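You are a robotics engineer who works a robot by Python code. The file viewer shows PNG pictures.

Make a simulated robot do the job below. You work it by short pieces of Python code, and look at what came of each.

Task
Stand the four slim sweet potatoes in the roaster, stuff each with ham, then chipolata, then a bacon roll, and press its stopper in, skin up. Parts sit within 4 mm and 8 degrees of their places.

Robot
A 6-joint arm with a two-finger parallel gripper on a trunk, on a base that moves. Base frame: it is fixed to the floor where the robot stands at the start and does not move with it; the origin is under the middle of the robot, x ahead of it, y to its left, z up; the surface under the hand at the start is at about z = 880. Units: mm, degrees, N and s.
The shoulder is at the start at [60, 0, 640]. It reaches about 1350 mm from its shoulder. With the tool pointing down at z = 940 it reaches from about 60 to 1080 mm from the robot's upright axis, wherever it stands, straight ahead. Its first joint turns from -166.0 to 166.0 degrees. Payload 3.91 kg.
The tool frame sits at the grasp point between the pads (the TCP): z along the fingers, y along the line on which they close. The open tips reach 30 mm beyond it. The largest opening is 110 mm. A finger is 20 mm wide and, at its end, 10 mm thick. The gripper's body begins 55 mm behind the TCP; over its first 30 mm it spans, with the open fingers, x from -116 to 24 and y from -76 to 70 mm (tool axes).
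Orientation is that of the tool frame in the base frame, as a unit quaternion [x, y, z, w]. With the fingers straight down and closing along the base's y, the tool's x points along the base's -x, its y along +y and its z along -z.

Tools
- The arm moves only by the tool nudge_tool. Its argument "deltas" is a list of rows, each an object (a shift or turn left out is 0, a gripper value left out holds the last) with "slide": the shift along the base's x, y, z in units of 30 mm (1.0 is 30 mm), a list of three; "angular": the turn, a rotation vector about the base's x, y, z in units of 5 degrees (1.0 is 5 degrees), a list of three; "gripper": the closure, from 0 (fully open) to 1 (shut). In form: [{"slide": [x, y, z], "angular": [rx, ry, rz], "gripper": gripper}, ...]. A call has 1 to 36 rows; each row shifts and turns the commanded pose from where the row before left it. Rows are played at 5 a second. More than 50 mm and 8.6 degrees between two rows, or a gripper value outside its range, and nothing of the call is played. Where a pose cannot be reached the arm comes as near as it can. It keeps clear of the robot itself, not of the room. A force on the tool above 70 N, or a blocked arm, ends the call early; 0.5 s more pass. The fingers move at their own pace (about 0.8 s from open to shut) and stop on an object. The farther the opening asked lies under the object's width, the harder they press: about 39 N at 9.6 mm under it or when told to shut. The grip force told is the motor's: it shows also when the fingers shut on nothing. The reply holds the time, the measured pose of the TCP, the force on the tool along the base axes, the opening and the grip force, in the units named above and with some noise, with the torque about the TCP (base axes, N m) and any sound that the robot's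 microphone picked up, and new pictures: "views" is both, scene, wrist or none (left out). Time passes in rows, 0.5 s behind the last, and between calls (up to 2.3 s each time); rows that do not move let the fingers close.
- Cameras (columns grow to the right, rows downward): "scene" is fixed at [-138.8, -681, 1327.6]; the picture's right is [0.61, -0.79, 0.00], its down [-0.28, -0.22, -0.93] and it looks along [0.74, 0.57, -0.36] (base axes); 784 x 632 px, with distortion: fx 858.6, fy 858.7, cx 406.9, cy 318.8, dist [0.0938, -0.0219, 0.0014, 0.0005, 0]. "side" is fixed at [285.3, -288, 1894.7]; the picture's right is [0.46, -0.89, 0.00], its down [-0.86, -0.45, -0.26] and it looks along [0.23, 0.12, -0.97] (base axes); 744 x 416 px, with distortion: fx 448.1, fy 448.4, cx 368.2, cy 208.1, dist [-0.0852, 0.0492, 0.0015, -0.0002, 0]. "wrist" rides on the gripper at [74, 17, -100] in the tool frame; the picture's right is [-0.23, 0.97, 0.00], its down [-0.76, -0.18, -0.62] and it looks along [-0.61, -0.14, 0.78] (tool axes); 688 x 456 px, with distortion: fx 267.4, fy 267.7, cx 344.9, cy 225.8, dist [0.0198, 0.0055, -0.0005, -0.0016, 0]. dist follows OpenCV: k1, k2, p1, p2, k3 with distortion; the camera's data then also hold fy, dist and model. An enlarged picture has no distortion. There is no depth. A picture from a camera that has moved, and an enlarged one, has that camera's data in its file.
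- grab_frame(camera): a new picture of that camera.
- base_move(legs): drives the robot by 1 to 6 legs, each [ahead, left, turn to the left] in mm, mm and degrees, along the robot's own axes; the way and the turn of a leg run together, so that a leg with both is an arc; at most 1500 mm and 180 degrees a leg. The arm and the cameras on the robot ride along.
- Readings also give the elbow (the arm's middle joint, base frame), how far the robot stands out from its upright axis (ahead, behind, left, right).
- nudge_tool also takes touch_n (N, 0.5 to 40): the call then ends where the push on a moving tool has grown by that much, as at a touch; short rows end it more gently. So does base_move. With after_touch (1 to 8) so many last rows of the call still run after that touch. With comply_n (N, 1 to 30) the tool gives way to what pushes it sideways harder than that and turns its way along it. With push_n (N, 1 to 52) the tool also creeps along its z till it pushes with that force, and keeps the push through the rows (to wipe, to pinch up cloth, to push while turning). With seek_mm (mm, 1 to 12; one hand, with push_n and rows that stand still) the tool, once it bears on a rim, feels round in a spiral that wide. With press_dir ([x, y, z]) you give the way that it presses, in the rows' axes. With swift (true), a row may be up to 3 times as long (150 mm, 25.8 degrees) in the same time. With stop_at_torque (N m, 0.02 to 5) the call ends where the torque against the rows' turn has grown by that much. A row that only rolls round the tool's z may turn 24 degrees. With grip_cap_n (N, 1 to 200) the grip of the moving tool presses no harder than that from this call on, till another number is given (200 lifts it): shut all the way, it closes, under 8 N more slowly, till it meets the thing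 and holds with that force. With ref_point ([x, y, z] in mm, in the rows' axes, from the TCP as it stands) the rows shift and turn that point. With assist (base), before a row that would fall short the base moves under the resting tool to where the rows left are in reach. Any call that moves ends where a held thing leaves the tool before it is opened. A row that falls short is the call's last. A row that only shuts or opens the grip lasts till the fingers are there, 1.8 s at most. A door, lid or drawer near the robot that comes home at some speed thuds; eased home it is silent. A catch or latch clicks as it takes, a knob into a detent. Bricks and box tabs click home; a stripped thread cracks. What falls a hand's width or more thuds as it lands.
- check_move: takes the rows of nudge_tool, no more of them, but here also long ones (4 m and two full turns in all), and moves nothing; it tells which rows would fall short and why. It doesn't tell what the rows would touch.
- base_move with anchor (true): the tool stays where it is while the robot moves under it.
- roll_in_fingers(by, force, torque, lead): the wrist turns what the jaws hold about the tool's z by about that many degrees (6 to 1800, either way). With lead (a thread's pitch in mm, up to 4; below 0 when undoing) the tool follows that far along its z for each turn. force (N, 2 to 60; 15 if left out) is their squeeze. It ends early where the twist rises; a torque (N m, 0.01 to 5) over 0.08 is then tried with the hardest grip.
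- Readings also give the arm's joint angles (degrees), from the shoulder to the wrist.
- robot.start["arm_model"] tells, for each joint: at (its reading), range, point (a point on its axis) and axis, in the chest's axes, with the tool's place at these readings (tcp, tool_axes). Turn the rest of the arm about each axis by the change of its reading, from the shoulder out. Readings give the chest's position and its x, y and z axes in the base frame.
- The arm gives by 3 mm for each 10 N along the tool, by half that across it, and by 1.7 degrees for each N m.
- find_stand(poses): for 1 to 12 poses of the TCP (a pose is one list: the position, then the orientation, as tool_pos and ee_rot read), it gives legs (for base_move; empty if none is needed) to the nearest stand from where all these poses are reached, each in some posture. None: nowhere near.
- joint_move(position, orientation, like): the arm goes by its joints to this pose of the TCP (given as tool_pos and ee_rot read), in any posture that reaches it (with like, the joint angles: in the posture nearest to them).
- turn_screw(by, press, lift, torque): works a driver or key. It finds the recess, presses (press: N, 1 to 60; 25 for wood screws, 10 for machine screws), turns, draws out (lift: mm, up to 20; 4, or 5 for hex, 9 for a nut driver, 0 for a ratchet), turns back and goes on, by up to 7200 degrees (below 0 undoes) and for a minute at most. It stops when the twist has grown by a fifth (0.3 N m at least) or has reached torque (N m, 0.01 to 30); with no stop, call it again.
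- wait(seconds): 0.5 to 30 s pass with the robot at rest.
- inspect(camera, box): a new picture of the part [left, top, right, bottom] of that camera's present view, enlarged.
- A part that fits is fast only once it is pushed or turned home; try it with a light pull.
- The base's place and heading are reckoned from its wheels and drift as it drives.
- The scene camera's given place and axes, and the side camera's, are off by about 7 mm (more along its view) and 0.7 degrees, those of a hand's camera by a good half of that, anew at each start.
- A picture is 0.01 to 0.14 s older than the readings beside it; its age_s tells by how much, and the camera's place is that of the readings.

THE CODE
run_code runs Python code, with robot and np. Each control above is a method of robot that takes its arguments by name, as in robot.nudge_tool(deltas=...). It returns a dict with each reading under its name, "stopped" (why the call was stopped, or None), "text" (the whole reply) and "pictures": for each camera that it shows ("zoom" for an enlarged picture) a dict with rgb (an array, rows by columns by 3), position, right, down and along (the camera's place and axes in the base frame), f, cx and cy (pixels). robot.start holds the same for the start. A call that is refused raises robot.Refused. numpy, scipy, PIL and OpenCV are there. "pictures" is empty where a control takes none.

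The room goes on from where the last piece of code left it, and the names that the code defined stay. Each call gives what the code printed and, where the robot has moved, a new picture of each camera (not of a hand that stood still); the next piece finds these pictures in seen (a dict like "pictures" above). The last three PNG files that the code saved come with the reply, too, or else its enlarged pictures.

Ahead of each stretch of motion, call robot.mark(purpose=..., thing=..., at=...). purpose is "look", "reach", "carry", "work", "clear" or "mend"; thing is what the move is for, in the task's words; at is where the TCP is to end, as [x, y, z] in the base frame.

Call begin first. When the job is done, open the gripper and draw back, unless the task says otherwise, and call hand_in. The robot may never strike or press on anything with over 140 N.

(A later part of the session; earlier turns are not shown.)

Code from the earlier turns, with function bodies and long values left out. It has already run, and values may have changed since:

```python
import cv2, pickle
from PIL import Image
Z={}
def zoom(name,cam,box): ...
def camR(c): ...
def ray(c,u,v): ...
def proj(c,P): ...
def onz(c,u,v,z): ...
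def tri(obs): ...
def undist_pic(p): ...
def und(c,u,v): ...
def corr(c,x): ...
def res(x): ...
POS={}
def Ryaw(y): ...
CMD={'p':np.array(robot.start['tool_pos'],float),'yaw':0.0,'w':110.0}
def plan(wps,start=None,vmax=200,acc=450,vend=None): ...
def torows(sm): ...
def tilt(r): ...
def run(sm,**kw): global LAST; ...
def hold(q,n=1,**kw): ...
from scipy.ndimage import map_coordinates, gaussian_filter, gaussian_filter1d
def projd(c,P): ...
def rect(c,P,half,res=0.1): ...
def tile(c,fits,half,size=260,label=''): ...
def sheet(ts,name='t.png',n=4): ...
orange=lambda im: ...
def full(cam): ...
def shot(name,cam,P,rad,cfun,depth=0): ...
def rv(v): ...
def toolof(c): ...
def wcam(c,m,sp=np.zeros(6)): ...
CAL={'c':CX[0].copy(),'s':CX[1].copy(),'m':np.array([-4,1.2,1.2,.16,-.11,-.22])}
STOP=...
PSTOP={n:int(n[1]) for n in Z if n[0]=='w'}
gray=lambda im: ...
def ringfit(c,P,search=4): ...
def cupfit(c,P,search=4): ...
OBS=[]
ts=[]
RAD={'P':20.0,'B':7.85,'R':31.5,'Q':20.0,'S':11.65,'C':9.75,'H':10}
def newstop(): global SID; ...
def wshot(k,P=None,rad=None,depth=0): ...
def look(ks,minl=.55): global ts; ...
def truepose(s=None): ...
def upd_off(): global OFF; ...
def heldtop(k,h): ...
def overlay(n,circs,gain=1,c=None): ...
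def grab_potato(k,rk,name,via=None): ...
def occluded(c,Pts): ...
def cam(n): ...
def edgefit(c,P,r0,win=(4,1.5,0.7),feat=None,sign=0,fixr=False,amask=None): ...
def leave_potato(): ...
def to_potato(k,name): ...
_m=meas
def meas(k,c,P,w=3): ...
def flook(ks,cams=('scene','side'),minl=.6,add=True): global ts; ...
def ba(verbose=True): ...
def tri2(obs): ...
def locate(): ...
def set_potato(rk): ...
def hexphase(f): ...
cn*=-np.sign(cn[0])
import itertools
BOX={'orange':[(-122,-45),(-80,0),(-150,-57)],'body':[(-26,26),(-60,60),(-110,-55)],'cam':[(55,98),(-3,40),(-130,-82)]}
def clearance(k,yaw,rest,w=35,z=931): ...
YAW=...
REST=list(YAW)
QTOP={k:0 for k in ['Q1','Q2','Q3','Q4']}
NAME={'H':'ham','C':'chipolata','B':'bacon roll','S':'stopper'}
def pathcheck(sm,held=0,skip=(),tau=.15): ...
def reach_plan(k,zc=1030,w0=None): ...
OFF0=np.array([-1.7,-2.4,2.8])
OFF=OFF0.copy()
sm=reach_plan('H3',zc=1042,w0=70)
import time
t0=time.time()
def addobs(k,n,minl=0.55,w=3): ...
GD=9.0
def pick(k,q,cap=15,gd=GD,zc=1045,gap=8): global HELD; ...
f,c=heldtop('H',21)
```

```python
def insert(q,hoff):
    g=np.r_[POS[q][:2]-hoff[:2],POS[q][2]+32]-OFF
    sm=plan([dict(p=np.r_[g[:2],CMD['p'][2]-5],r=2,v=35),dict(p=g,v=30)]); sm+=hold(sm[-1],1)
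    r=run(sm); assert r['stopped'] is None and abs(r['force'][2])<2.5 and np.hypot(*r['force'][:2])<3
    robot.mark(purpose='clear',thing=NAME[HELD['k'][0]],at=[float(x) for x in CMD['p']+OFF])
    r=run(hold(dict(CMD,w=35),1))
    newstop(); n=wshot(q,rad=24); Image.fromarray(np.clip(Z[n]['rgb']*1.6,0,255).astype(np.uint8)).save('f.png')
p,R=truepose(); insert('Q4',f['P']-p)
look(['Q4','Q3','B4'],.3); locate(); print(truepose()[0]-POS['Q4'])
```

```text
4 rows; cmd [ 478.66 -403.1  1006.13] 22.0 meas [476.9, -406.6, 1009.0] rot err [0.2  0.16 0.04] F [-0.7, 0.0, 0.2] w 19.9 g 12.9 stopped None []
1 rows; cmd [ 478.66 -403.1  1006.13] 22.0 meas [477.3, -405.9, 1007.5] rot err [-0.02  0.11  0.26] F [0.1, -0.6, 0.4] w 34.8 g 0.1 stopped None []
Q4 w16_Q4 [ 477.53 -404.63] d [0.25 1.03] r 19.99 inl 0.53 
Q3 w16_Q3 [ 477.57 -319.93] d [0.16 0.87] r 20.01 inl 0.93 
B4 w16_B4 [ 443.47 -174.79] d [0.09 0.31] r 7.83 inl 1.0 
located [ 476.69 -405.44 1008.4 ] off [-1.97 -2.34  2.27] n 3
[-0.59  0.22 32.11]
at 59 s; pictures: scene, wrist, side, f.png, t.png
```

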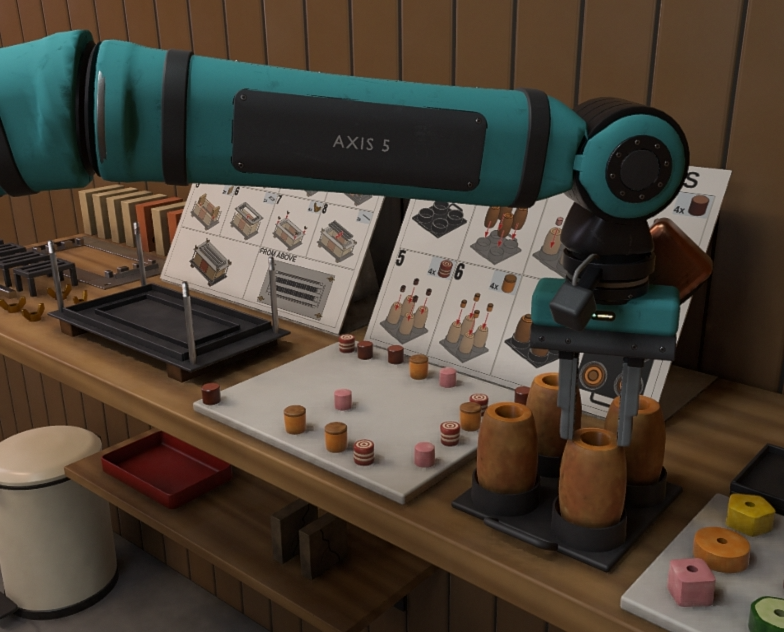

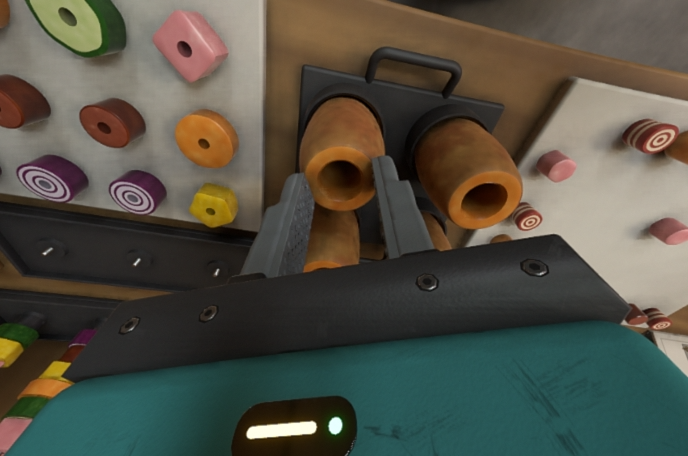

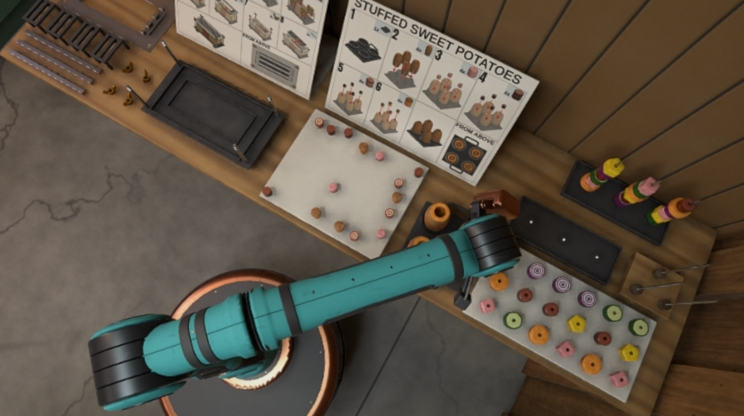

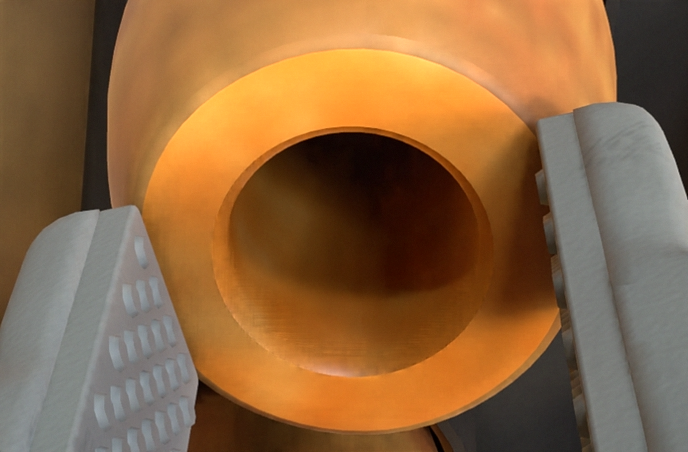

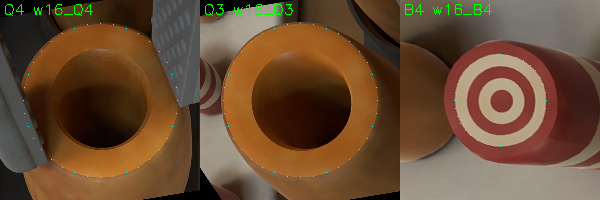

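```python
def bores(name='f.png',gain=2.2):
    full('side'); out=[]
    for q in ['Q1','Q2','Q3','Q4']:
        c=shot('sb'+q,'side',POS[q],27,lambda c:corr(c,CAL['s'])); f=meas(q,c,POS[q])
        im=rect(c,POS[q],22,44/300)[:300,:300]; im=(255*np.clip(im/255*gain,0,1)**.6).astype(np.uint8); cv2.putText(im,q,(3,14),0,.5,(0,255,0),1); out.append(im)
        if f: print(q,'side d',(f['P']-POS[q])[:2],'from cup',(f['P']-POS['R'+q[1]])[:2],round(f['inl'],2))
    sheet(out,name)
def reach(k,zc=1030):
    global OFF
    OFF=OFF0.copy(); sm=reach_plan(k,zc); q=min(QTOP,key=lambda q:np.linalg.norm(POS[q][:2]-CMD['p'][:2])); assert pathcheck(sm,skip=[q])>7
    robot.mark(purpose='reach',thing=NAME[k[0]],at=[float(POS[k][0]),float(POS[k][1]),float(POS[k][2]+21)])
    r=run(sm); assert r['stopped'] is None; newstop()
    near=sorted([j for j in REST if j!=k and j[0] in 'BS'],key=lambda j:np.linalg.norm(POS[j]-POS[k])*(.5 if j[0]=='B' else 1))[:5]
    look([k]+near,.5); locate()
    return any(o['n']=='w%d_%s'%(SID,k) for o in OBS)
OFF0=np.array([-1.8,-2.5,2.5])
print(reach('H4')); bores()
```

```text
clear [('H4', 16.9), ('Q3', 21.0), ('Q1', 31.4), ('Q2', 39.3)]
13 rows; cmd [524.13 -74.04 953.02] 33.0 meas [522.5, -77.7, 956.5] rot err [ 0.22  0.07 -0.23] F [-0.1, -0.3, 0.6] w 34.8 g 0.0 stopped None []
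H4 w17_H4 [520.9  -76.12] d [-1.43  0.42] r 9.88 inl 0.57 
B3 w17_B3 [ 526.26 -220.76] d [-1.42  0.7 ] r 7.84 inl 1.0 
S4 w17_S4 [448.25 -72.42] d [-1.24  0.35] r 11.79 inl 0.72 
B2 w17_B2 [ 600.98 -207.9 ] d [-1.57  0.66] r 7.84 inl 1.0 
B1 w17_B1 none
located [522.55 -77.08 956.03] off [-1.59 -3.04  3.01] n 4
True
Q1 side d [ 0.02 -0.04] from cup [-0.93 -1.18] 1.0
Q2 side d [-0.01  0.02] from cup [-0.35  0.68] 1.0
Q3 side d [ 0.03 -0.02] from cup [-0.46 -1.09] 0.97
Q4 side d [-0.04  0.04] from cup [ 0.61 -0.98] 1.0
at 62 s; pictures: scene, wrist, side, t.png, f.png
```

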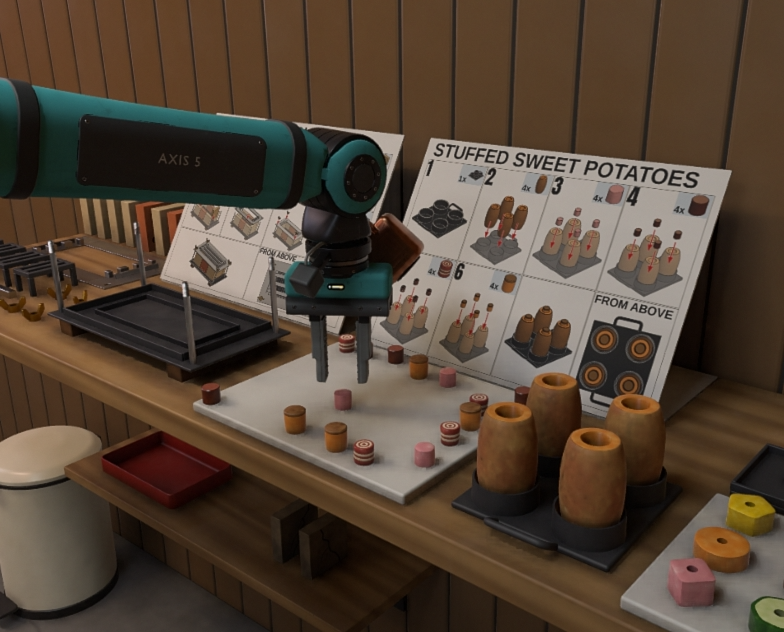

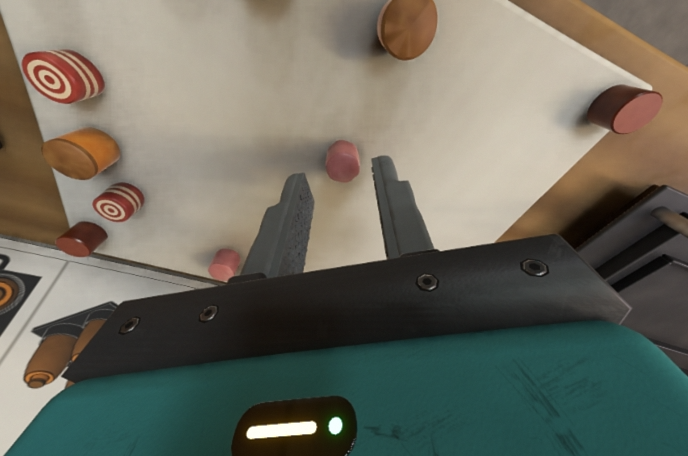

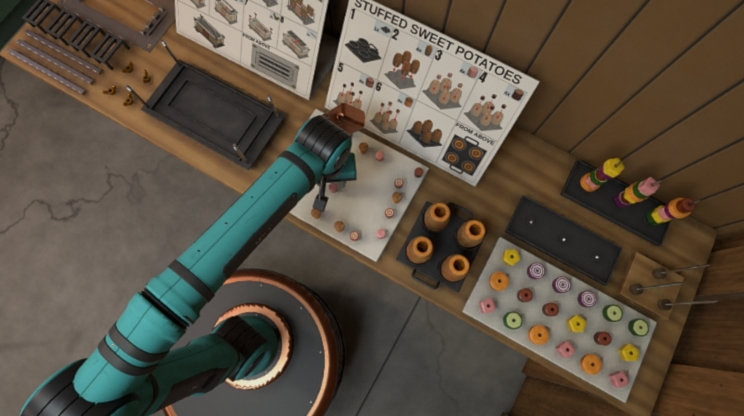

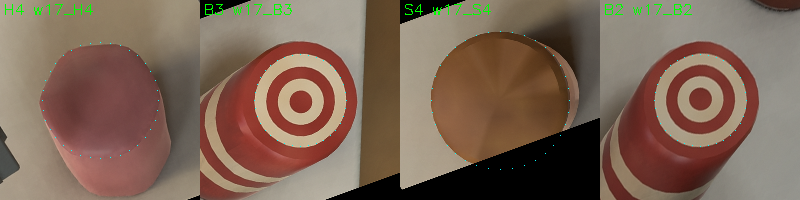

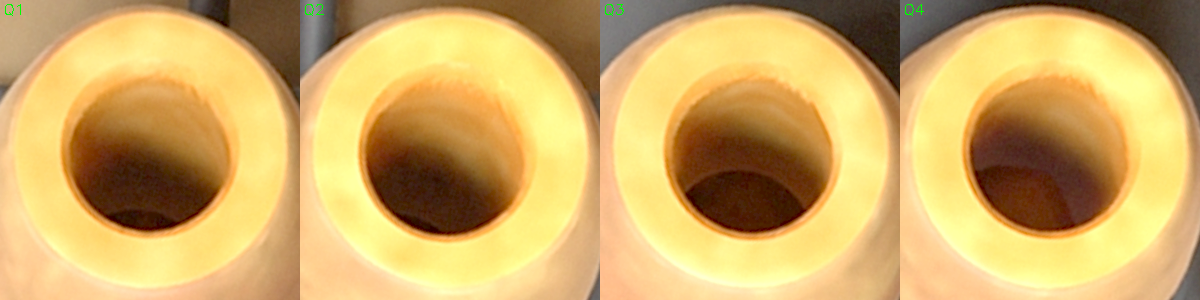

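```python
def over(q):
    k=HELD['k']; look([q]+[j for j in QTOP if j!=q and QTOP[j]==0]+[j for j in REST if j[0]=='B' and j!='B1'],.3); locate()
    assert any(o['n']=='w%d_%s'%(SID,q) for o in OBS)
    p,R=truepose(); fq=meas(q,cam('w%d_%s'%(SID,q)),POS[q]); assert np.linalg.norm(fq['P']-POS[q])<.6
    f,c=heldtop(k[0],HELD['top']); sheet(ts+[tile(c,[f],17,200)],n=7)
    h=f['P']-p; assert np.linalg.norm(h[:2])<2 and abs(f['r']-RAD[k[0]])<.6
    print('part-hole',(f['P']-POS[q])[:2]); return h
pick('H4','Q2'); h=over('Q2'); Image.open('t.png').save('o.png'); insert('Q2',h)
print(reach('H2'))
```

```text
5 rows; cmd [523.92 -73.49 927.51] 33.0 meas [523.0, -75.7, 931.5] rot err [ 0.3   0.21 -0.23] F [0.6, 0.1, 1.3] w 20.0 g 13.4 stopped None []
clear [('Q2', 8.5), ('Q1', 28.8), ('Q4', 41.7), ('S4', 41.9)]
14 rows; cmd [ 563.18 -402.71 1020.81] 33.0 meas [561.3, -406.8, 1022.7] rot err [ 0.3   0.21 -0.12] F [-0.9, -0.2, -0.4] w 20.0 g 13.2 stopped None []
Q2 w18_Q2 [ 560.81 -405.76] d [-0.57 -0.55] r 19.91 inl 0.42 
Q1 w18_Q1 [ 561.49 -322.31] d [-0.5  -0.29] r 20.1 inl 0.96 
Q3 w18_Q3 [ 476.72 -321.25] d [-0.69 -0.45] r 20.22 inl 0.82 
B3 w18_B3 [ 527.14 -222.05] d [-0.54 -0.59] r 7.86 inl 1.0 
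B2 w18_B2 [ 601.95 -208.92] d [-0.6  -0.35] r 7.87 inl 1.0 
located [ 561.88 -405.99 1022.78] off [-1.3  -3.28  1.97] n 5
held H tool [ 0.72 -0.34 21.  ] base [ -0.45  -0.54 -21.  ] r 9.75 inl 0.41
part-hole [ 0.05 -1.33]
4 rows; cmd [ 563.13 -401.38 1006.32] 33.0 meas [560.9, -405.3, 1009.4] rot err [ 0.3   0.21 -0.12] F [-0.2, -0.6, 0.3] w 20.0 g 13.1 stopped None []
1 rows; cmd [ 563.13 -401.38 1006.32] 33.0 meas [561.1, -405.2, 1008.9] rot err [-0.11 -0.03 -0.23] F [-0.7, 0.1, 0.3] w 34.8 g 0.0 stopped None []
clear [('H2', 16.9), ('B3', 18.5), ('Q1', 22.4), ('Q3', 23.3)]
11 rows; cmd [ 478.16 -223.88  953.02] 70.0 meas [476.5, -225.5, 956.4] rot err [-0.09 -0.07 -0.2 ] F [0.3, 0.0, 0.1] w 34.8 g 0.1 stopped None []
H2 w20_H2 [ 477.21 -225.27] d [0.85 1.11] r 9.98 inl 0.69 
B3 w20_B3 none
B4 w20_B4 [ 444.17 -173.72] d [0.79 1.38] r 7.83 inl 0.53 
B2 w20_B2 [ 604.21 -207.4 ] d [1.66 1.17] r 7.91 inl 1.0 
S2 w20_S2 [ 569.65 -218.86] d [1.54 1.19] r 11.78 inl 0.56 
S3 w20_S3 [ 447.2  -133.01] d [0.87 1.61] r 11.61 inl 0.37 SKIP
located [ 476.51 -224.82  956.06] off [-1.65 -0.93  3.04] n 4
True
at 72 s; pictures: scene, wrist, side, o.png, f.png, t.png
```

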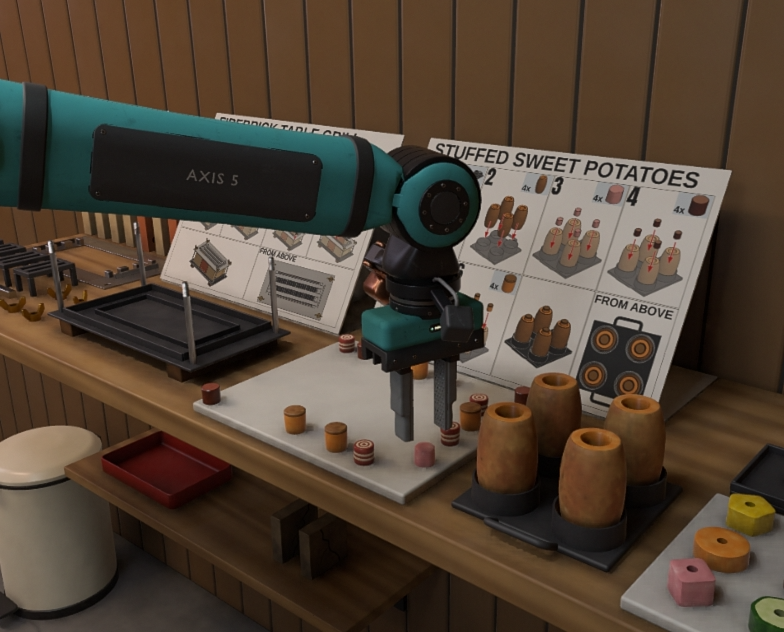

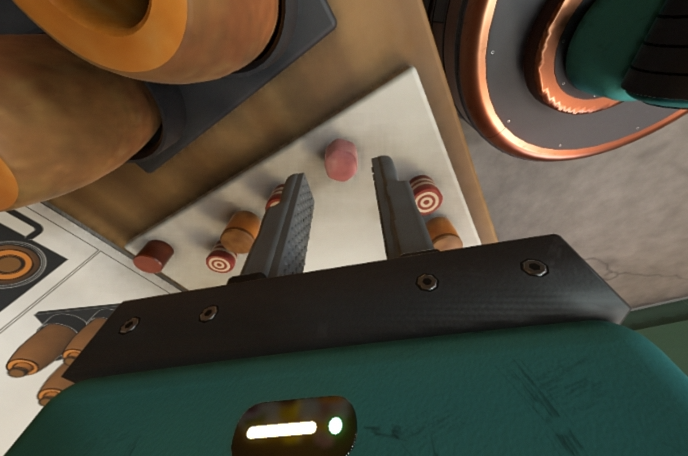

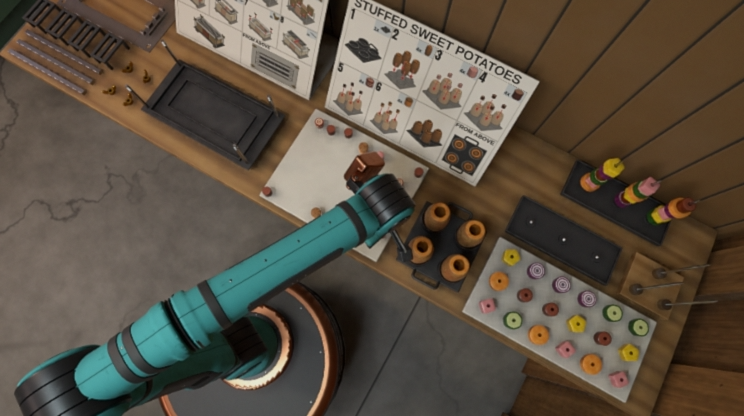

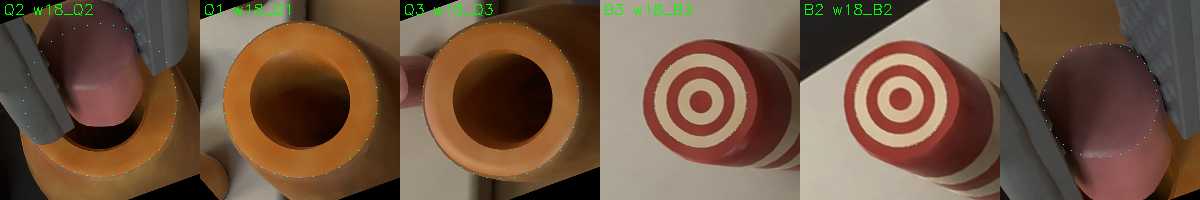

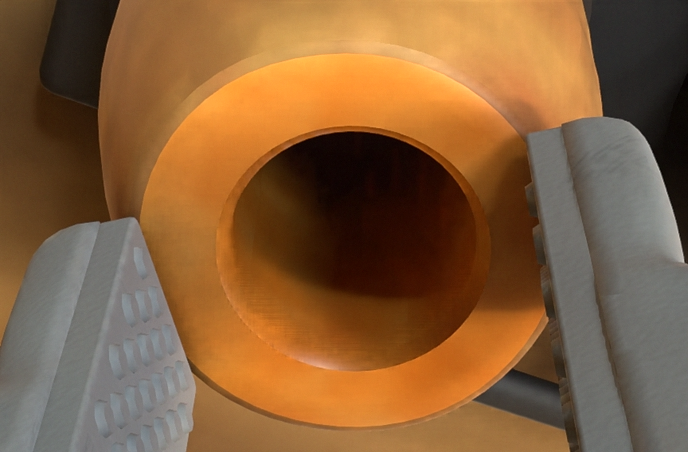

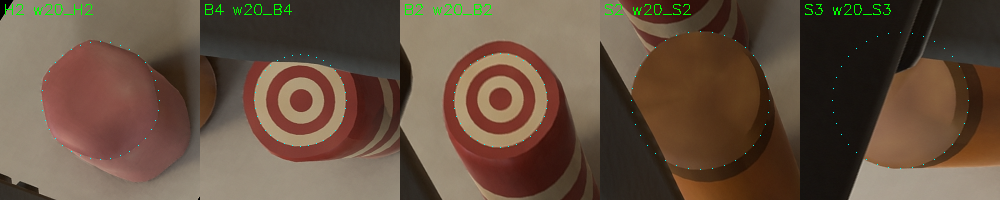

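```python
def carry_plan(q,below,zc,gap):
    a=CMD['p']+OFF; t=np.r_[POS[q][:2],POS[q][2]+30+below+gap]; o=OFF0
    for sc in (1,.75,.5,.35):
        if a[1]>-160:
            s=(-250-a[1])/(t[1]-a[1]); via=np.r_[a[:2]+(t-a)[:2]*s,zc]
            W=[dict(p=CMD['p']+[0,0,55],r=(25*sc,40)),dict(p=via-o,r=40*sc),dict(p=np.r_[t[:2],zc]-o,r=(35*sc,20)),dict(p=t-o)]
        else: W=[dict(p=np.r_[CMD['p'][:2],zc-o[2]],r=(50*sc,35)),dict(p=np.r_[t[:2],zc]-o,r=(35*sc,20)),dict(p=t-o)]
        sm=plan(W)
        if pathcheck(sm,held=below)>6.5: return sm
    raise RuntimeError('no clear path')
def pick(k,q,cap=15,gd=GD,zc=1045,gap=8):
    global HELD
    g=np.r_[POS[k][:2],POS[k][2]-gd+30]-(OFF*.7+OFF0*.3)
    sm=plan([dict(p=g,v=70)]); sm+=hold(sm[-1],1)+hold(sm[-1],1,w=0)
    r=run(sm,grip_cap_n=cap)
    assert r['stopped'] is None and 16<r['gripper_width']<26
    REST.remove(k); below=POS[k][2]-891.5-gd; HELD=dict(k=k,below=below,top=30-gd)
    robot.mark(purpose='carry',thing=NAME[k[0]],at=[float(POS[q][0]),float(POS[q][1]),1008.5])
    r=run(carry_plan(q,below,zc,gap)); assert r['stopped'] is None and r['gripper_width']>16
    newstop(); STOP[SID]['held']=[(0,0,30-gd,30+below,13.5 if k[0]=='S' else 12.3)]
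pick('H2','Q3'); h=over('Q3'); Image.open('t.png').save('o.png'); insert('Q3',h)
print(reach('H1')); bores()
```

```text
5 rows; cmd [ 478.06 -224.98  927.65] 70.0 meas [476.6, -228.1, 930.1] rot err [-0.07  0.09 -0.2 ] F [0.2, 0.8, -0.3] w 19.8 g 14.5 stopped None []
clear [('Q3', 8.5), ('B3', 16.7), ('B4', 26.5), ('Q1', 37.0)]
9 rows; cmd [ 479.21 -318.3  1020.81] 70.0 meas [477.8, -320.7, 1024.4] rot err [-0.2   0.28 -0.2 ] F [0.0, 0.7, -0.1] w 19.8 g 13.9 stopped None []
Q3 w21_Q3 [ 478.36 -319.44] d [0.94 1.36] r 19.81 inl 0.42 
Q1 w21_Q1 [ 563.53 -320.15] d [1.54 1.88] r 20.16 inl 0.78 
Q2 w21_Q2 [ 562.89 -403.76] d [1.51 1.45] r 20.14 inl 1.0 
Q4 w21_Q4 [ 478.46 -404.16] d [1.18 1.5 ] r 20.09 inl 0.55 
B3 w21_B3 [ 528.97 -219.65] d [1.28 1.8 ] r 7.8 inl 0.65 
B2 w21_B2 none
B4 w21_B4 [ 444.32 -173.22] d [0.94 1.88] r 7.87 inl 1.0 
outlier Q3 [-0.03  2.44 -5.37]
located [ 476.46 -321.61 1024.13] off [-2.75 -3.31  3.32] n 6
held H tool [-1.62 -0.03 21.  ] base [  0.53   1.49 -21.  ] r 10.06 inl 0.39
part-hole [-0.42  0.68]
5 rows; cmd [ 479.63 -318.98 1004.96] 70.0 meas [478.5, -322.4, 1007.9] rot err [-0.2   0.28 -0.2 ] F [0.5, -0.7, -0.4] w 19.8 g 14.4 stopped None []
1 rows; cmd [ 479.63 -318.98 1004.96] 70.0 meas [478.9, -322.6, 1007.6] rot err [-0.2   0.28 -0.2 ] F [0.5, 0.6, -0.1] w 34.7 g 0.1 stopped None []
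clear [('H1', 16.9), ('Q1', 22.9), ('S1', 27.1), ('Q4', 41.3)]
11 rows; cmd [ 644.62 -135.36  953.02] 90.0 meas [643.3, -136.9, 955.6] rot err [ 0.    0.   -0.16] F [-0.4, 0.1, -0.8] w 34.7 g 0.0 stopped None []
H1 w23_H1 [ 642.7  -137.56] d [-0.12  0.29] r 9.98 inl 0.7 
S1 w23_S1 [641.55 -95.  ] d [-0.53 -0.12] r 12.47 inl 0.61 
B1 w23_B1 none
located [ 642.56 -137.21  955.95] off [-2.07 -1.85  2.93] n 2
True
Q1 side d [ 0.02 -0.05] from cup [-0.93 -1.18] 0.99
Q2 side d [-0.02  0.01] from cup [-0.36  0.68] 1.0
Q3 side d [ 0.03 -0.02] from cup [-0.45 -1.09] 0.97
Q4 side d [-0.04  0.05] from cup [ 0.61 -0.98] 1.0
at 81 s; pictures: scene, wrist, side, o.png, t.png, f.png
```

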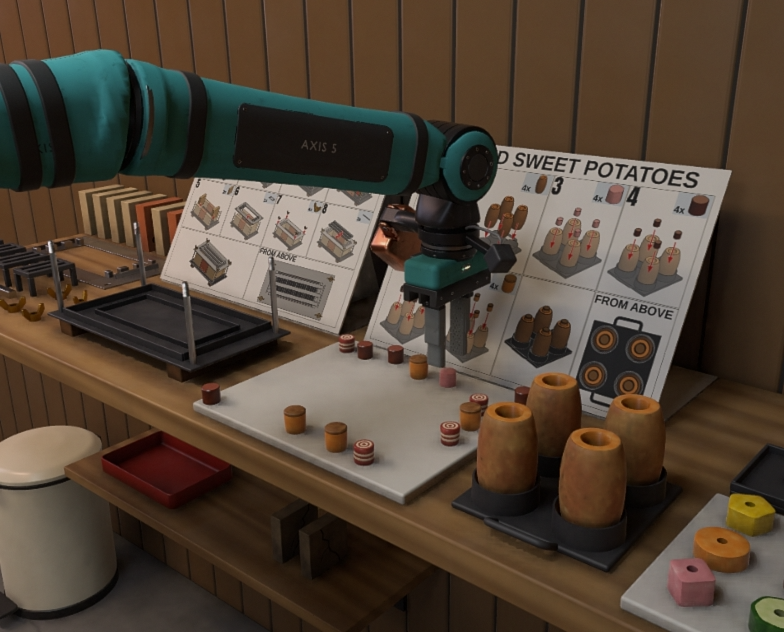

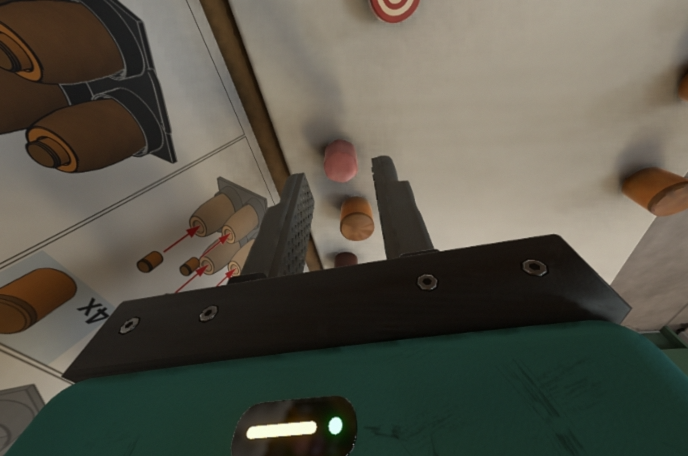

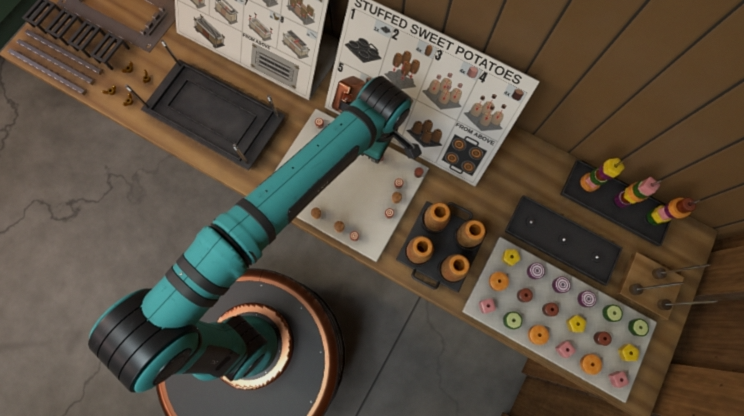

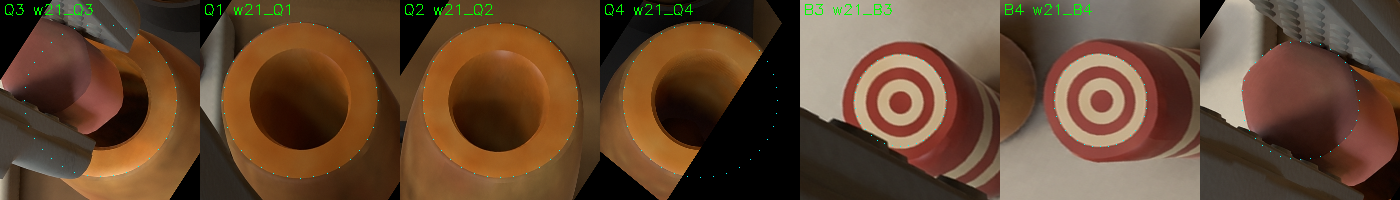

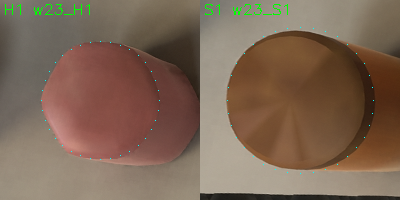

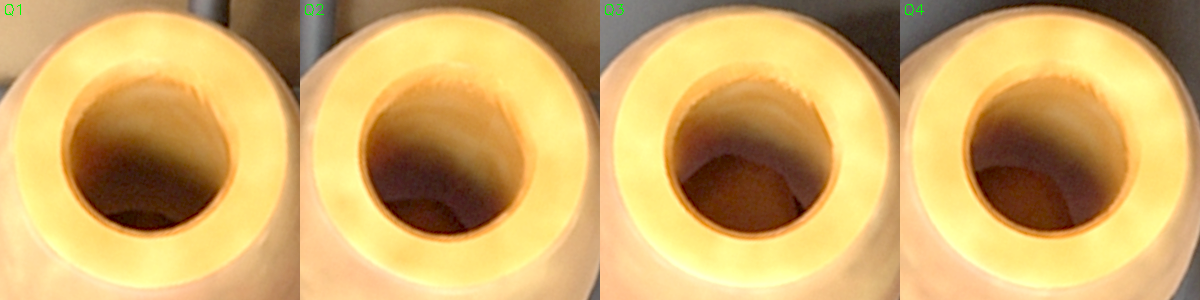

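```python
PAIRS=[]
def after(q,o_prev):
    look([q]+[j for j in QTOP if j!=q and QTOP[j]==0],.3); locate(); PAIRS.append((o_prev,OFF.copy()))
pick('H1','Q1'); h=over('Q1'); Image.open('t.png').save('o.png'); o=OFF.copy(); OFF=.7*OFF+.3*OFF0; insert('Q1',h); after('Q1',o)
print(reach('C4'))
for s in STOP:
    if any(o['n'][0]=='w' and PSTOP[o['n']]==s for o in OBS): print(s,STOP[s]['cmd'].round(),STOP[s].get('yaw'),truepose(s)[0]-STOP[s]['cmd'])
```

```text
5 rows; cmd [ 644.81 -135.81  927.72] 90.0 meas [641.4, -137.5, 930.3] rot err [ 0.16  0.16 -0.16] F [0.5, 0.3, -0.5] w 19.9 g 13.9 stopped None []
clear [('Q1', 8.4), ('S1', 18.8), ('card', 29.6), ('Q3', 39.8)]
11 rows; cmd [ 563.79 -319.52 1020.81] 90.0 meas [562.3, -321.7, 1021.9] rot err [ 0.41  0.08 -0.16] F [0.2, -0.8, 0.4] w 19.9 g 14.7 stopped None []
Q1 w24_Q1 [ 563.04 -321.55] d [1.05 0.48] r 20.14 inl 0.42 
Q3 w24_Q3 [ 478.06 -320.44] d [0.65 0.37] r 20.11 inl 0.93 
B3 w24_B3 none
B2 w24_B2 [ 603.39 -207.73] d [0.84 0.83] r 7.82 inl 0.61 
B4 w24_B4 [ 443.81 -174.17] d [0.42 0.93] r 7.87 inl 0.89 
located [ 562.25 -322.36 1022.67] off [-1.54 -2.84  1.86] n 4
held H tool [-0.26 -0.37 21.  ] base [  0.29   0.36 -21.  ] r 9.85 inl 0.41
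part-hole [0.55 0.03]
4 rows; cmd [ 563.31 -319.65 1006.24] 90.0 meas [562.0, -321.2, 1009.2] rot err [ 0.41  0.08 -0.16] F [0.3, 0.1, 0.4] w 19.9 g 14.7 stopped None []
1 rows; cmd [ 563.31 -319.65 1006.24] 90.0 meas [561.5, -320.9, 1008.1] rot err [-0.08 -0.08 -0.16] F [-0.6, 0.3, 0.6] w 34.9 g 0.1 stopped None []
Q1 w25_Q1 [ 561.09 -320.85] d [-0.9   1.18] r 20.25 inl 0.5 
Q3 w25_Q3 [ 475.99 -319.75] d [-1.43  1.05] r 20.31 inl 0.76 
located [ 560.95 -320.76 1007.96] off [-2.37 -1.11  1.72] n 2
clear [('C4', 16.9), ('B2', 24.0), ('Q3', 28.7), ('card', 35.5)]
9 rows; cmd [ 650.69 -235.92  953.22] 100.0 meas [648.4, -238.0, 956.0] rot err [-0.1   0.24 -0.18] F [-0.2, 0.2, 0.4] w 34.9 g 0.0 stopped None []
C4 w26_C4 [ 649.46 -238.65] d [ 0.57 -0.23] r 10.39 inl 1.0 
B2 w26_B2 none
B3 w26_B3 [ 528.43 -221.49] d [ 0.74 -0.03] r 7.83 inl 1.0 
S2 w26_S2 [ 568.54 -219.97] d [0.42 0.07] r 11.69 inl 0.92 
B4 w26_B4 [ 444.39 -175.23] d [ 1.01 -0.13] r 7.83 inl 1.0 
B1 w26_B1 none
located [ 648.57 -238.07  955.7 ] off [-2.12 -2.15  2.48] n 4
True
0 [ 542.  244. 1173.] None [-0.38 -0.43  0.38]
1 [ 582. -120. 1035.] None [-1.22 -1.83  1.94]
2 [ 566.  -76. 1022.] 40.0 [-1.53 -1.26  2.9 ]
3 [ 563. -404.  982.] 40.0 [-1.96 -2.3   3.15]
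4 [ 563. -404.  944.] 40.0 [-1.67 -1.54  3.39]
5 [ 503. -131. 1021.] 40.0 [-1.77 -1.52  3.13]
6 [ 478. -403.  982.] 40.0 [-2.11 -1.96  1.64]
7 [ 479. -403.  945.] 40.0 [-1.18 -2.24  2.6 ]
8 [ 579.   -7. 1021.] 40.0 [-1.55 -1.91  2.97]
9 [ 564. -319.  982.] 40.0 [-1.87 -3.07  2.45]
10 [ 564. -319.  945.] 40.0 [-1.79 -3.23  2.94]
11 [ 491.   -4. 1021.] 40.0 [-1.51 -2.77  3.17]
12 [ 479. -317.  982.] 40.0 [-1.77 -2.    2.54]
13 [ 479. -318.  945.] 40.0 [-1.96 -2.95  2.82]
14 [488. -75. 953.] 22.0 [-2.7  -2.59  2.37]
15 [ 479. -403. 1021.] 22.0 [-1.24 -2.73  2.16]
16 [ 479. -403. 1006.] 22.0 [-1.97 -2.34  2.27]
17 [524. -74. 953.] 33.0 [-1.59 -3.04  3.01]
18 [ 563. -403. 1021.] 33.0 [-1.3  -3.28  1.97]
20 [ 478. -224.  953.] 70.0 [-1.65 -0.93  3.04]
21 [ 479. -318. 1021.] 70.0 [-2.75 -3.31  3.32]
23 [ 645. -135.  953.] 90.0 [-2.07 -1.85  2.93]
24 [ 564. -320. 1021.] 90.0 [-1.54 -2.84  1.86]
25 [ 563. -320. 1006.] 90.0 [-2.37 -1.11  1.72]
26 [ 651. -236.  953.] 100.0 [-2.12 -2.15  2.48]
at 90 s; pictures: scene, wrist, side, o.png, f.png, t.png
```

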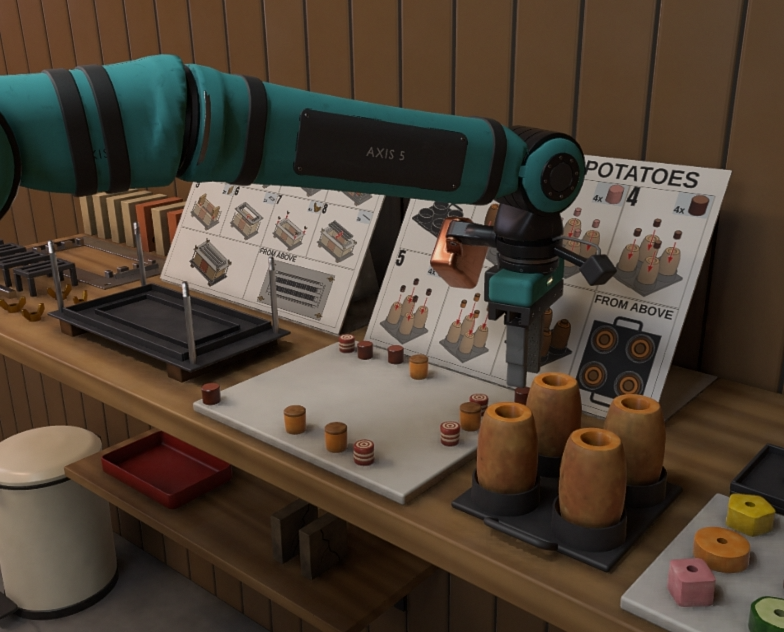

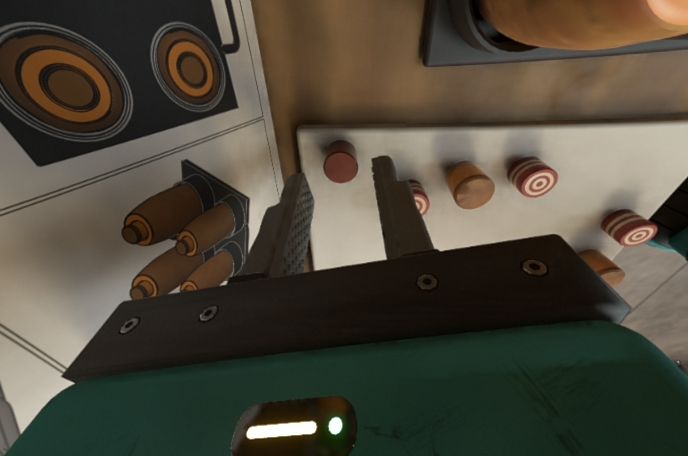

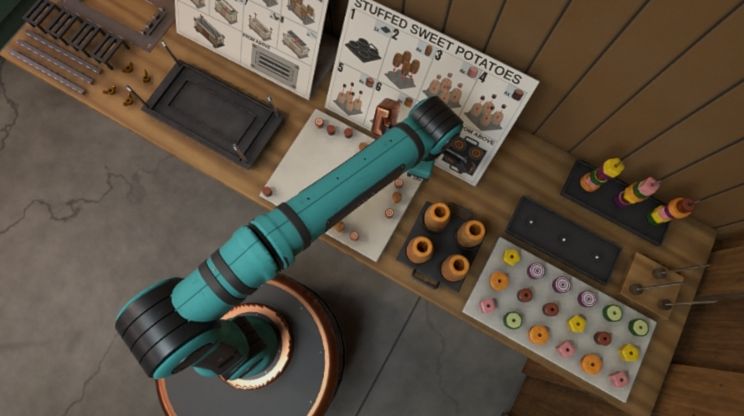

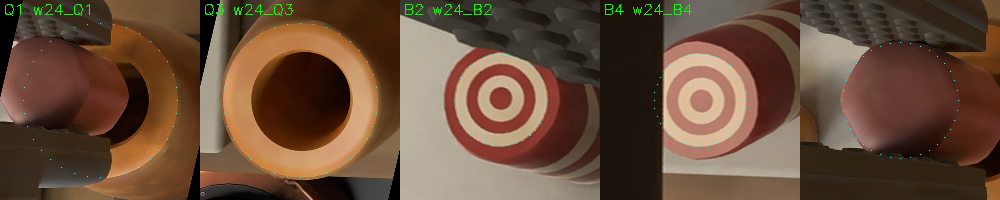

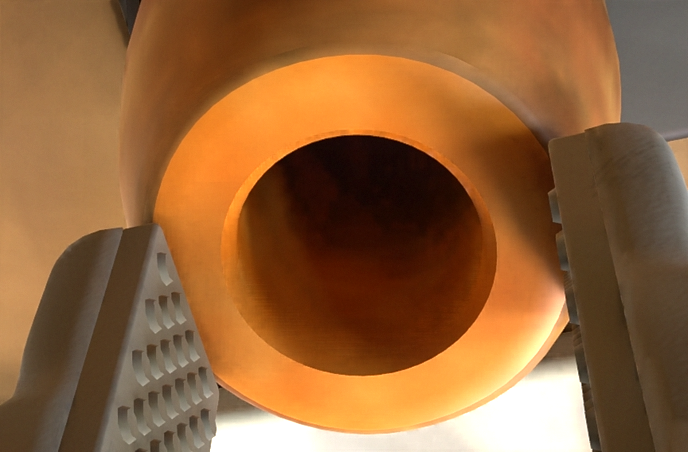

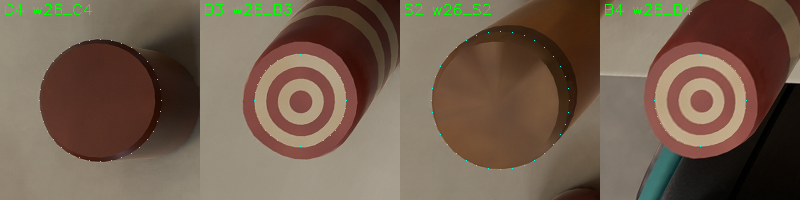

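```python
OFF0=np.array([-1.85,-2.3,2.55])
def multifit(c,P,rings,search=3):
    # joint edge score of several concentric circles (dz, r), coarse to fine
    im=c['rgb'].astype(float); H,W=im.shape[:2]; ims=[gaussian_filter(im[...,k],1.0) for k in range(3)]
    A=np.radians(np.arange(0,360,4.)); U=np.c_[np.cos(A),np.sin(A),0*A]; P=np.array(P,float)
    masks=[]
    for dz,r in rings: masks.append(~(occluded(c,P+[0,0,dz]+U*(r+1))|occluded(c,P+[0,0,dz]+U*(r-1))))
    B=np.vstack([(np.array([0,0,dz])+U*r)[m] for (dz,r),m in zip(rings,masks)]); N=np.vstack([U[m] for m in masks])
    if len(B)<20: return None
    for half,st,e in [(search,.25,.3),(.4,.05,.18)]:
        g=np.arange(-half,half+1e-6,st); D=np.array([(x,y,0) for x in g for y in g]); Q=(P+D[:,None,:]+B[None]).reshape(-1,3); NN=np.tile(N,(len(D),1))*e
        a=proj(c,Q+NN).T[::-1];b=proj(c,Q-NN).T[::-1]
        G=np.sqrt(sum((map_coordinates(i,a,order=1,mode='nearest')-map_coordinates(i,b,order=1,mode='nearest'))**2 for i in ims)).reshape(len(D),-1)
        j=np.sqrt(G).mean(1).argmax(); P=P+D[j]
    return P,float((G[j]>4).sum()/len(A)/len(rings))
def meas(k,c,P,w=3):
    if k[0]=='C':
        o=multifit(c,P,[(0,9.7),(-.8,10.47)],w)
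        return None if o is None else dict(P=o[0],r=9.7,inl=o[1])
    return _m('P' if k[0]=='Q' else k,c,P,w)
for k,n in [('C4','w26_C4'),('C4','w5_C4'),('C1','w11_C1'),('C1','w14_C1'),('C2','w11_C2'),('C2','w1C2'),('C3','sA')]:
    f=meas(k,cam(n),POS[k]); print(k,n,f,f['P']-POS[k])
    if n in('w26_C4','w11_C1','w11_C2','sA'): POS[k]=f['P']
def cycle(k,q,nxt):
    global OFF
    OFF=.45*OFF+.55*OFF0
    pick(k,q); h=over(q); Image.open('t.png').save('o.png'); o=OFF.copy(); OFF=.3*OFF+.7*OFF0; insert(q,h); after(q,o)
    ok=reach(nxt); print('target seen',ok)
    if ok: f=meas(nxt,cam('w%d_%s'%(SID,nxt)),POS[nxt]); print('target d',f['P']-POS[nxt])
    if POS[nxt][1]>-180: bores()
cycle('C4','Q2','C3')
```

```text
C4 w26_C4 {'P': array([ 649.04, -238.17,  909.72]), 'r': 9.7, 'inl': 1.0} [0.15 0.25 0.  ]
C4 w5_C4 {'P': array([ 649.69, -238.72,  909.72]), 'r': 9.7, 'inl': 1.0} [ 0.65 -0.55  0.  ]
C1 w11_C1 {'P': array([442.99,  56.39, 909.72]), 'r': 9.7, 'inl': 1.0} [ 0.  -0.3  0. ]
C1 w14_C1 {'P': array([442.99,  56.44, 909.72]), 'r': 9.7, 'inl': 1.0} [0.   0.05 0.  ]
C2 w11_C2 {'P': array([650.18,  -1.99, 909.72]), 'r': 9.7, 'inl': 1.0} [ 0.65 -0.05  0.  ]
C2 w1C2 {'P': array([649.88,  -1.99, 909.72]), 'r': 9.7, 'inl': 1.0} [-0.3 -0.   0. ]
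C3 sA {'P': array([661.4 , -43.07, 909.76]), 'r': 9.7, 'inl': 0.9555555555555556} [-0.15 -0.25  0.  ]
5 rows; cmd [ 650.97 -235.92  928.19] 100.0 meas [649.9, -236.6, 931.3] rot err [ 0.05  0.41 -0.02] F [0.3, -0.8, 0.5] w 20.1 g 14.0 stopped None []
clear [('Q2', 8.0), ('B2', 21.8), ('Q1', 29.1), ('card', 29.4)]
11 rows; cmd [ 563.23 -402.91 1020.96] 100.0 meas [561.8, -406.5, 1022.4] rot err [-0.09  0.07  0.07] F [-0.1, -0.2, -1.2] w 20.1 g 14.7 stopped None []
Q2 w27_Q2 [ 561.6  -404.34] d [0.22 0.87] r 20.05 inl 0.41 
Q1 w27_Q1 [ 562.66 -320.18] d [0.67 1.84] r 20.61 inl 0.19 SKIP
Q3 w27_Q3 [ 476.45 -317.82] d [-0.96  2.98] r 21.96 inl 0.18 SKIP
Q4 w27_Q4 [ 477.1  -404.41] d [-0.18  1.25] r 20.38 inl 0.73 
B3 w27_B3 none
B2 w27_B2 none
B4 w27_B4 none
outlier Q4 [-0.03 -1.4   3.5 ]
located [ 561.19 -405.88 1022.59] off [-2.04 -2.97  1.63] n 2
held C tool [ 0.19 -0.22 21.  ] base [  0.22  -0.14 -21.  ] r 9.7 inl 0.56
part-hole [ 0.03 -0.81]
4 rows; cmd [ 563.07 -402.57 1006.01] 100.0 meas [561.0, -403.9, 1008.1] rot err [-0.09  0.07  0.07] F [0.3, 0.1, -0.2] w 20.1 g 14.0 stopped None []
1 rows; cmd [ 563.07 -402.57 1006.01] 100.0 meas [560.7, -404.1, 1008.1] rot err [-0.01  0.16  0.07] F [-0.3, 0.0, 0.0] w 35.2 g 0.0 stopped None []
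Q2 w28_Q2 [ 561.31 -404.03] d [-0.08  1.18] r 20.49 inl 0.6 
Q1 w28_Q1 [ 562.4 -320.4] d [0.41 1.62] r 20.24 inl 0.26 SKIP
Q3 w28_Q3 none
Q4 w28_Q4 [ 476.57 -404.77] d [-0.71  0.89] r 20.42 inl 0.76 
located [ 560.31 -404.83 1007.17] off [-2.76 -2.26  1.16] n 2
clear [('C3', 16.9), ('Q1', 22.6), ('Q4', 27.5), ('S1', 27.8)]
14 rows; cmd [663.25 -40.77 953.21] 100.0 meas [661.8, -41.0, 955.9] rot err [-0.01  0.16  0.07] F [-0.6, 0.1, -0.6] w 35.2 g 0.1 stopped None []
C3 w29_C3 [660.45 -42.92] d [-0.95  0.15] r 9.7 inl 0.97 
B1 w29_B1 [651.51  33.06] d [-0.94  1.08] r 7.92 inl 1.0 
S1 w29_S1 [640.98 -95.32] d [-1.1  -0.43] r 11.83 inl 0.97 
located [660.95 -41.18 955.33] off [-2.31 -0.41  2.12] n 3
target seen True
target d [-0.05 -0.2   0.  ]
Q1 side d [ 0.02 -0.05] from cup [-0.93 -1.18] 0.99
Q2 side d [-0.01  0.01] from cup [-0.35  0.68] 1.0
Q3 side d [ 0.02 -0.02] from cup [-0.46 -1.09] 0.97
Q4 side d [-0.04  0.04] from cup [ 0.61 -0.99] 1.0
at 101 s; pictures: scene, wrist, side, o.png, t.png, f.png
```

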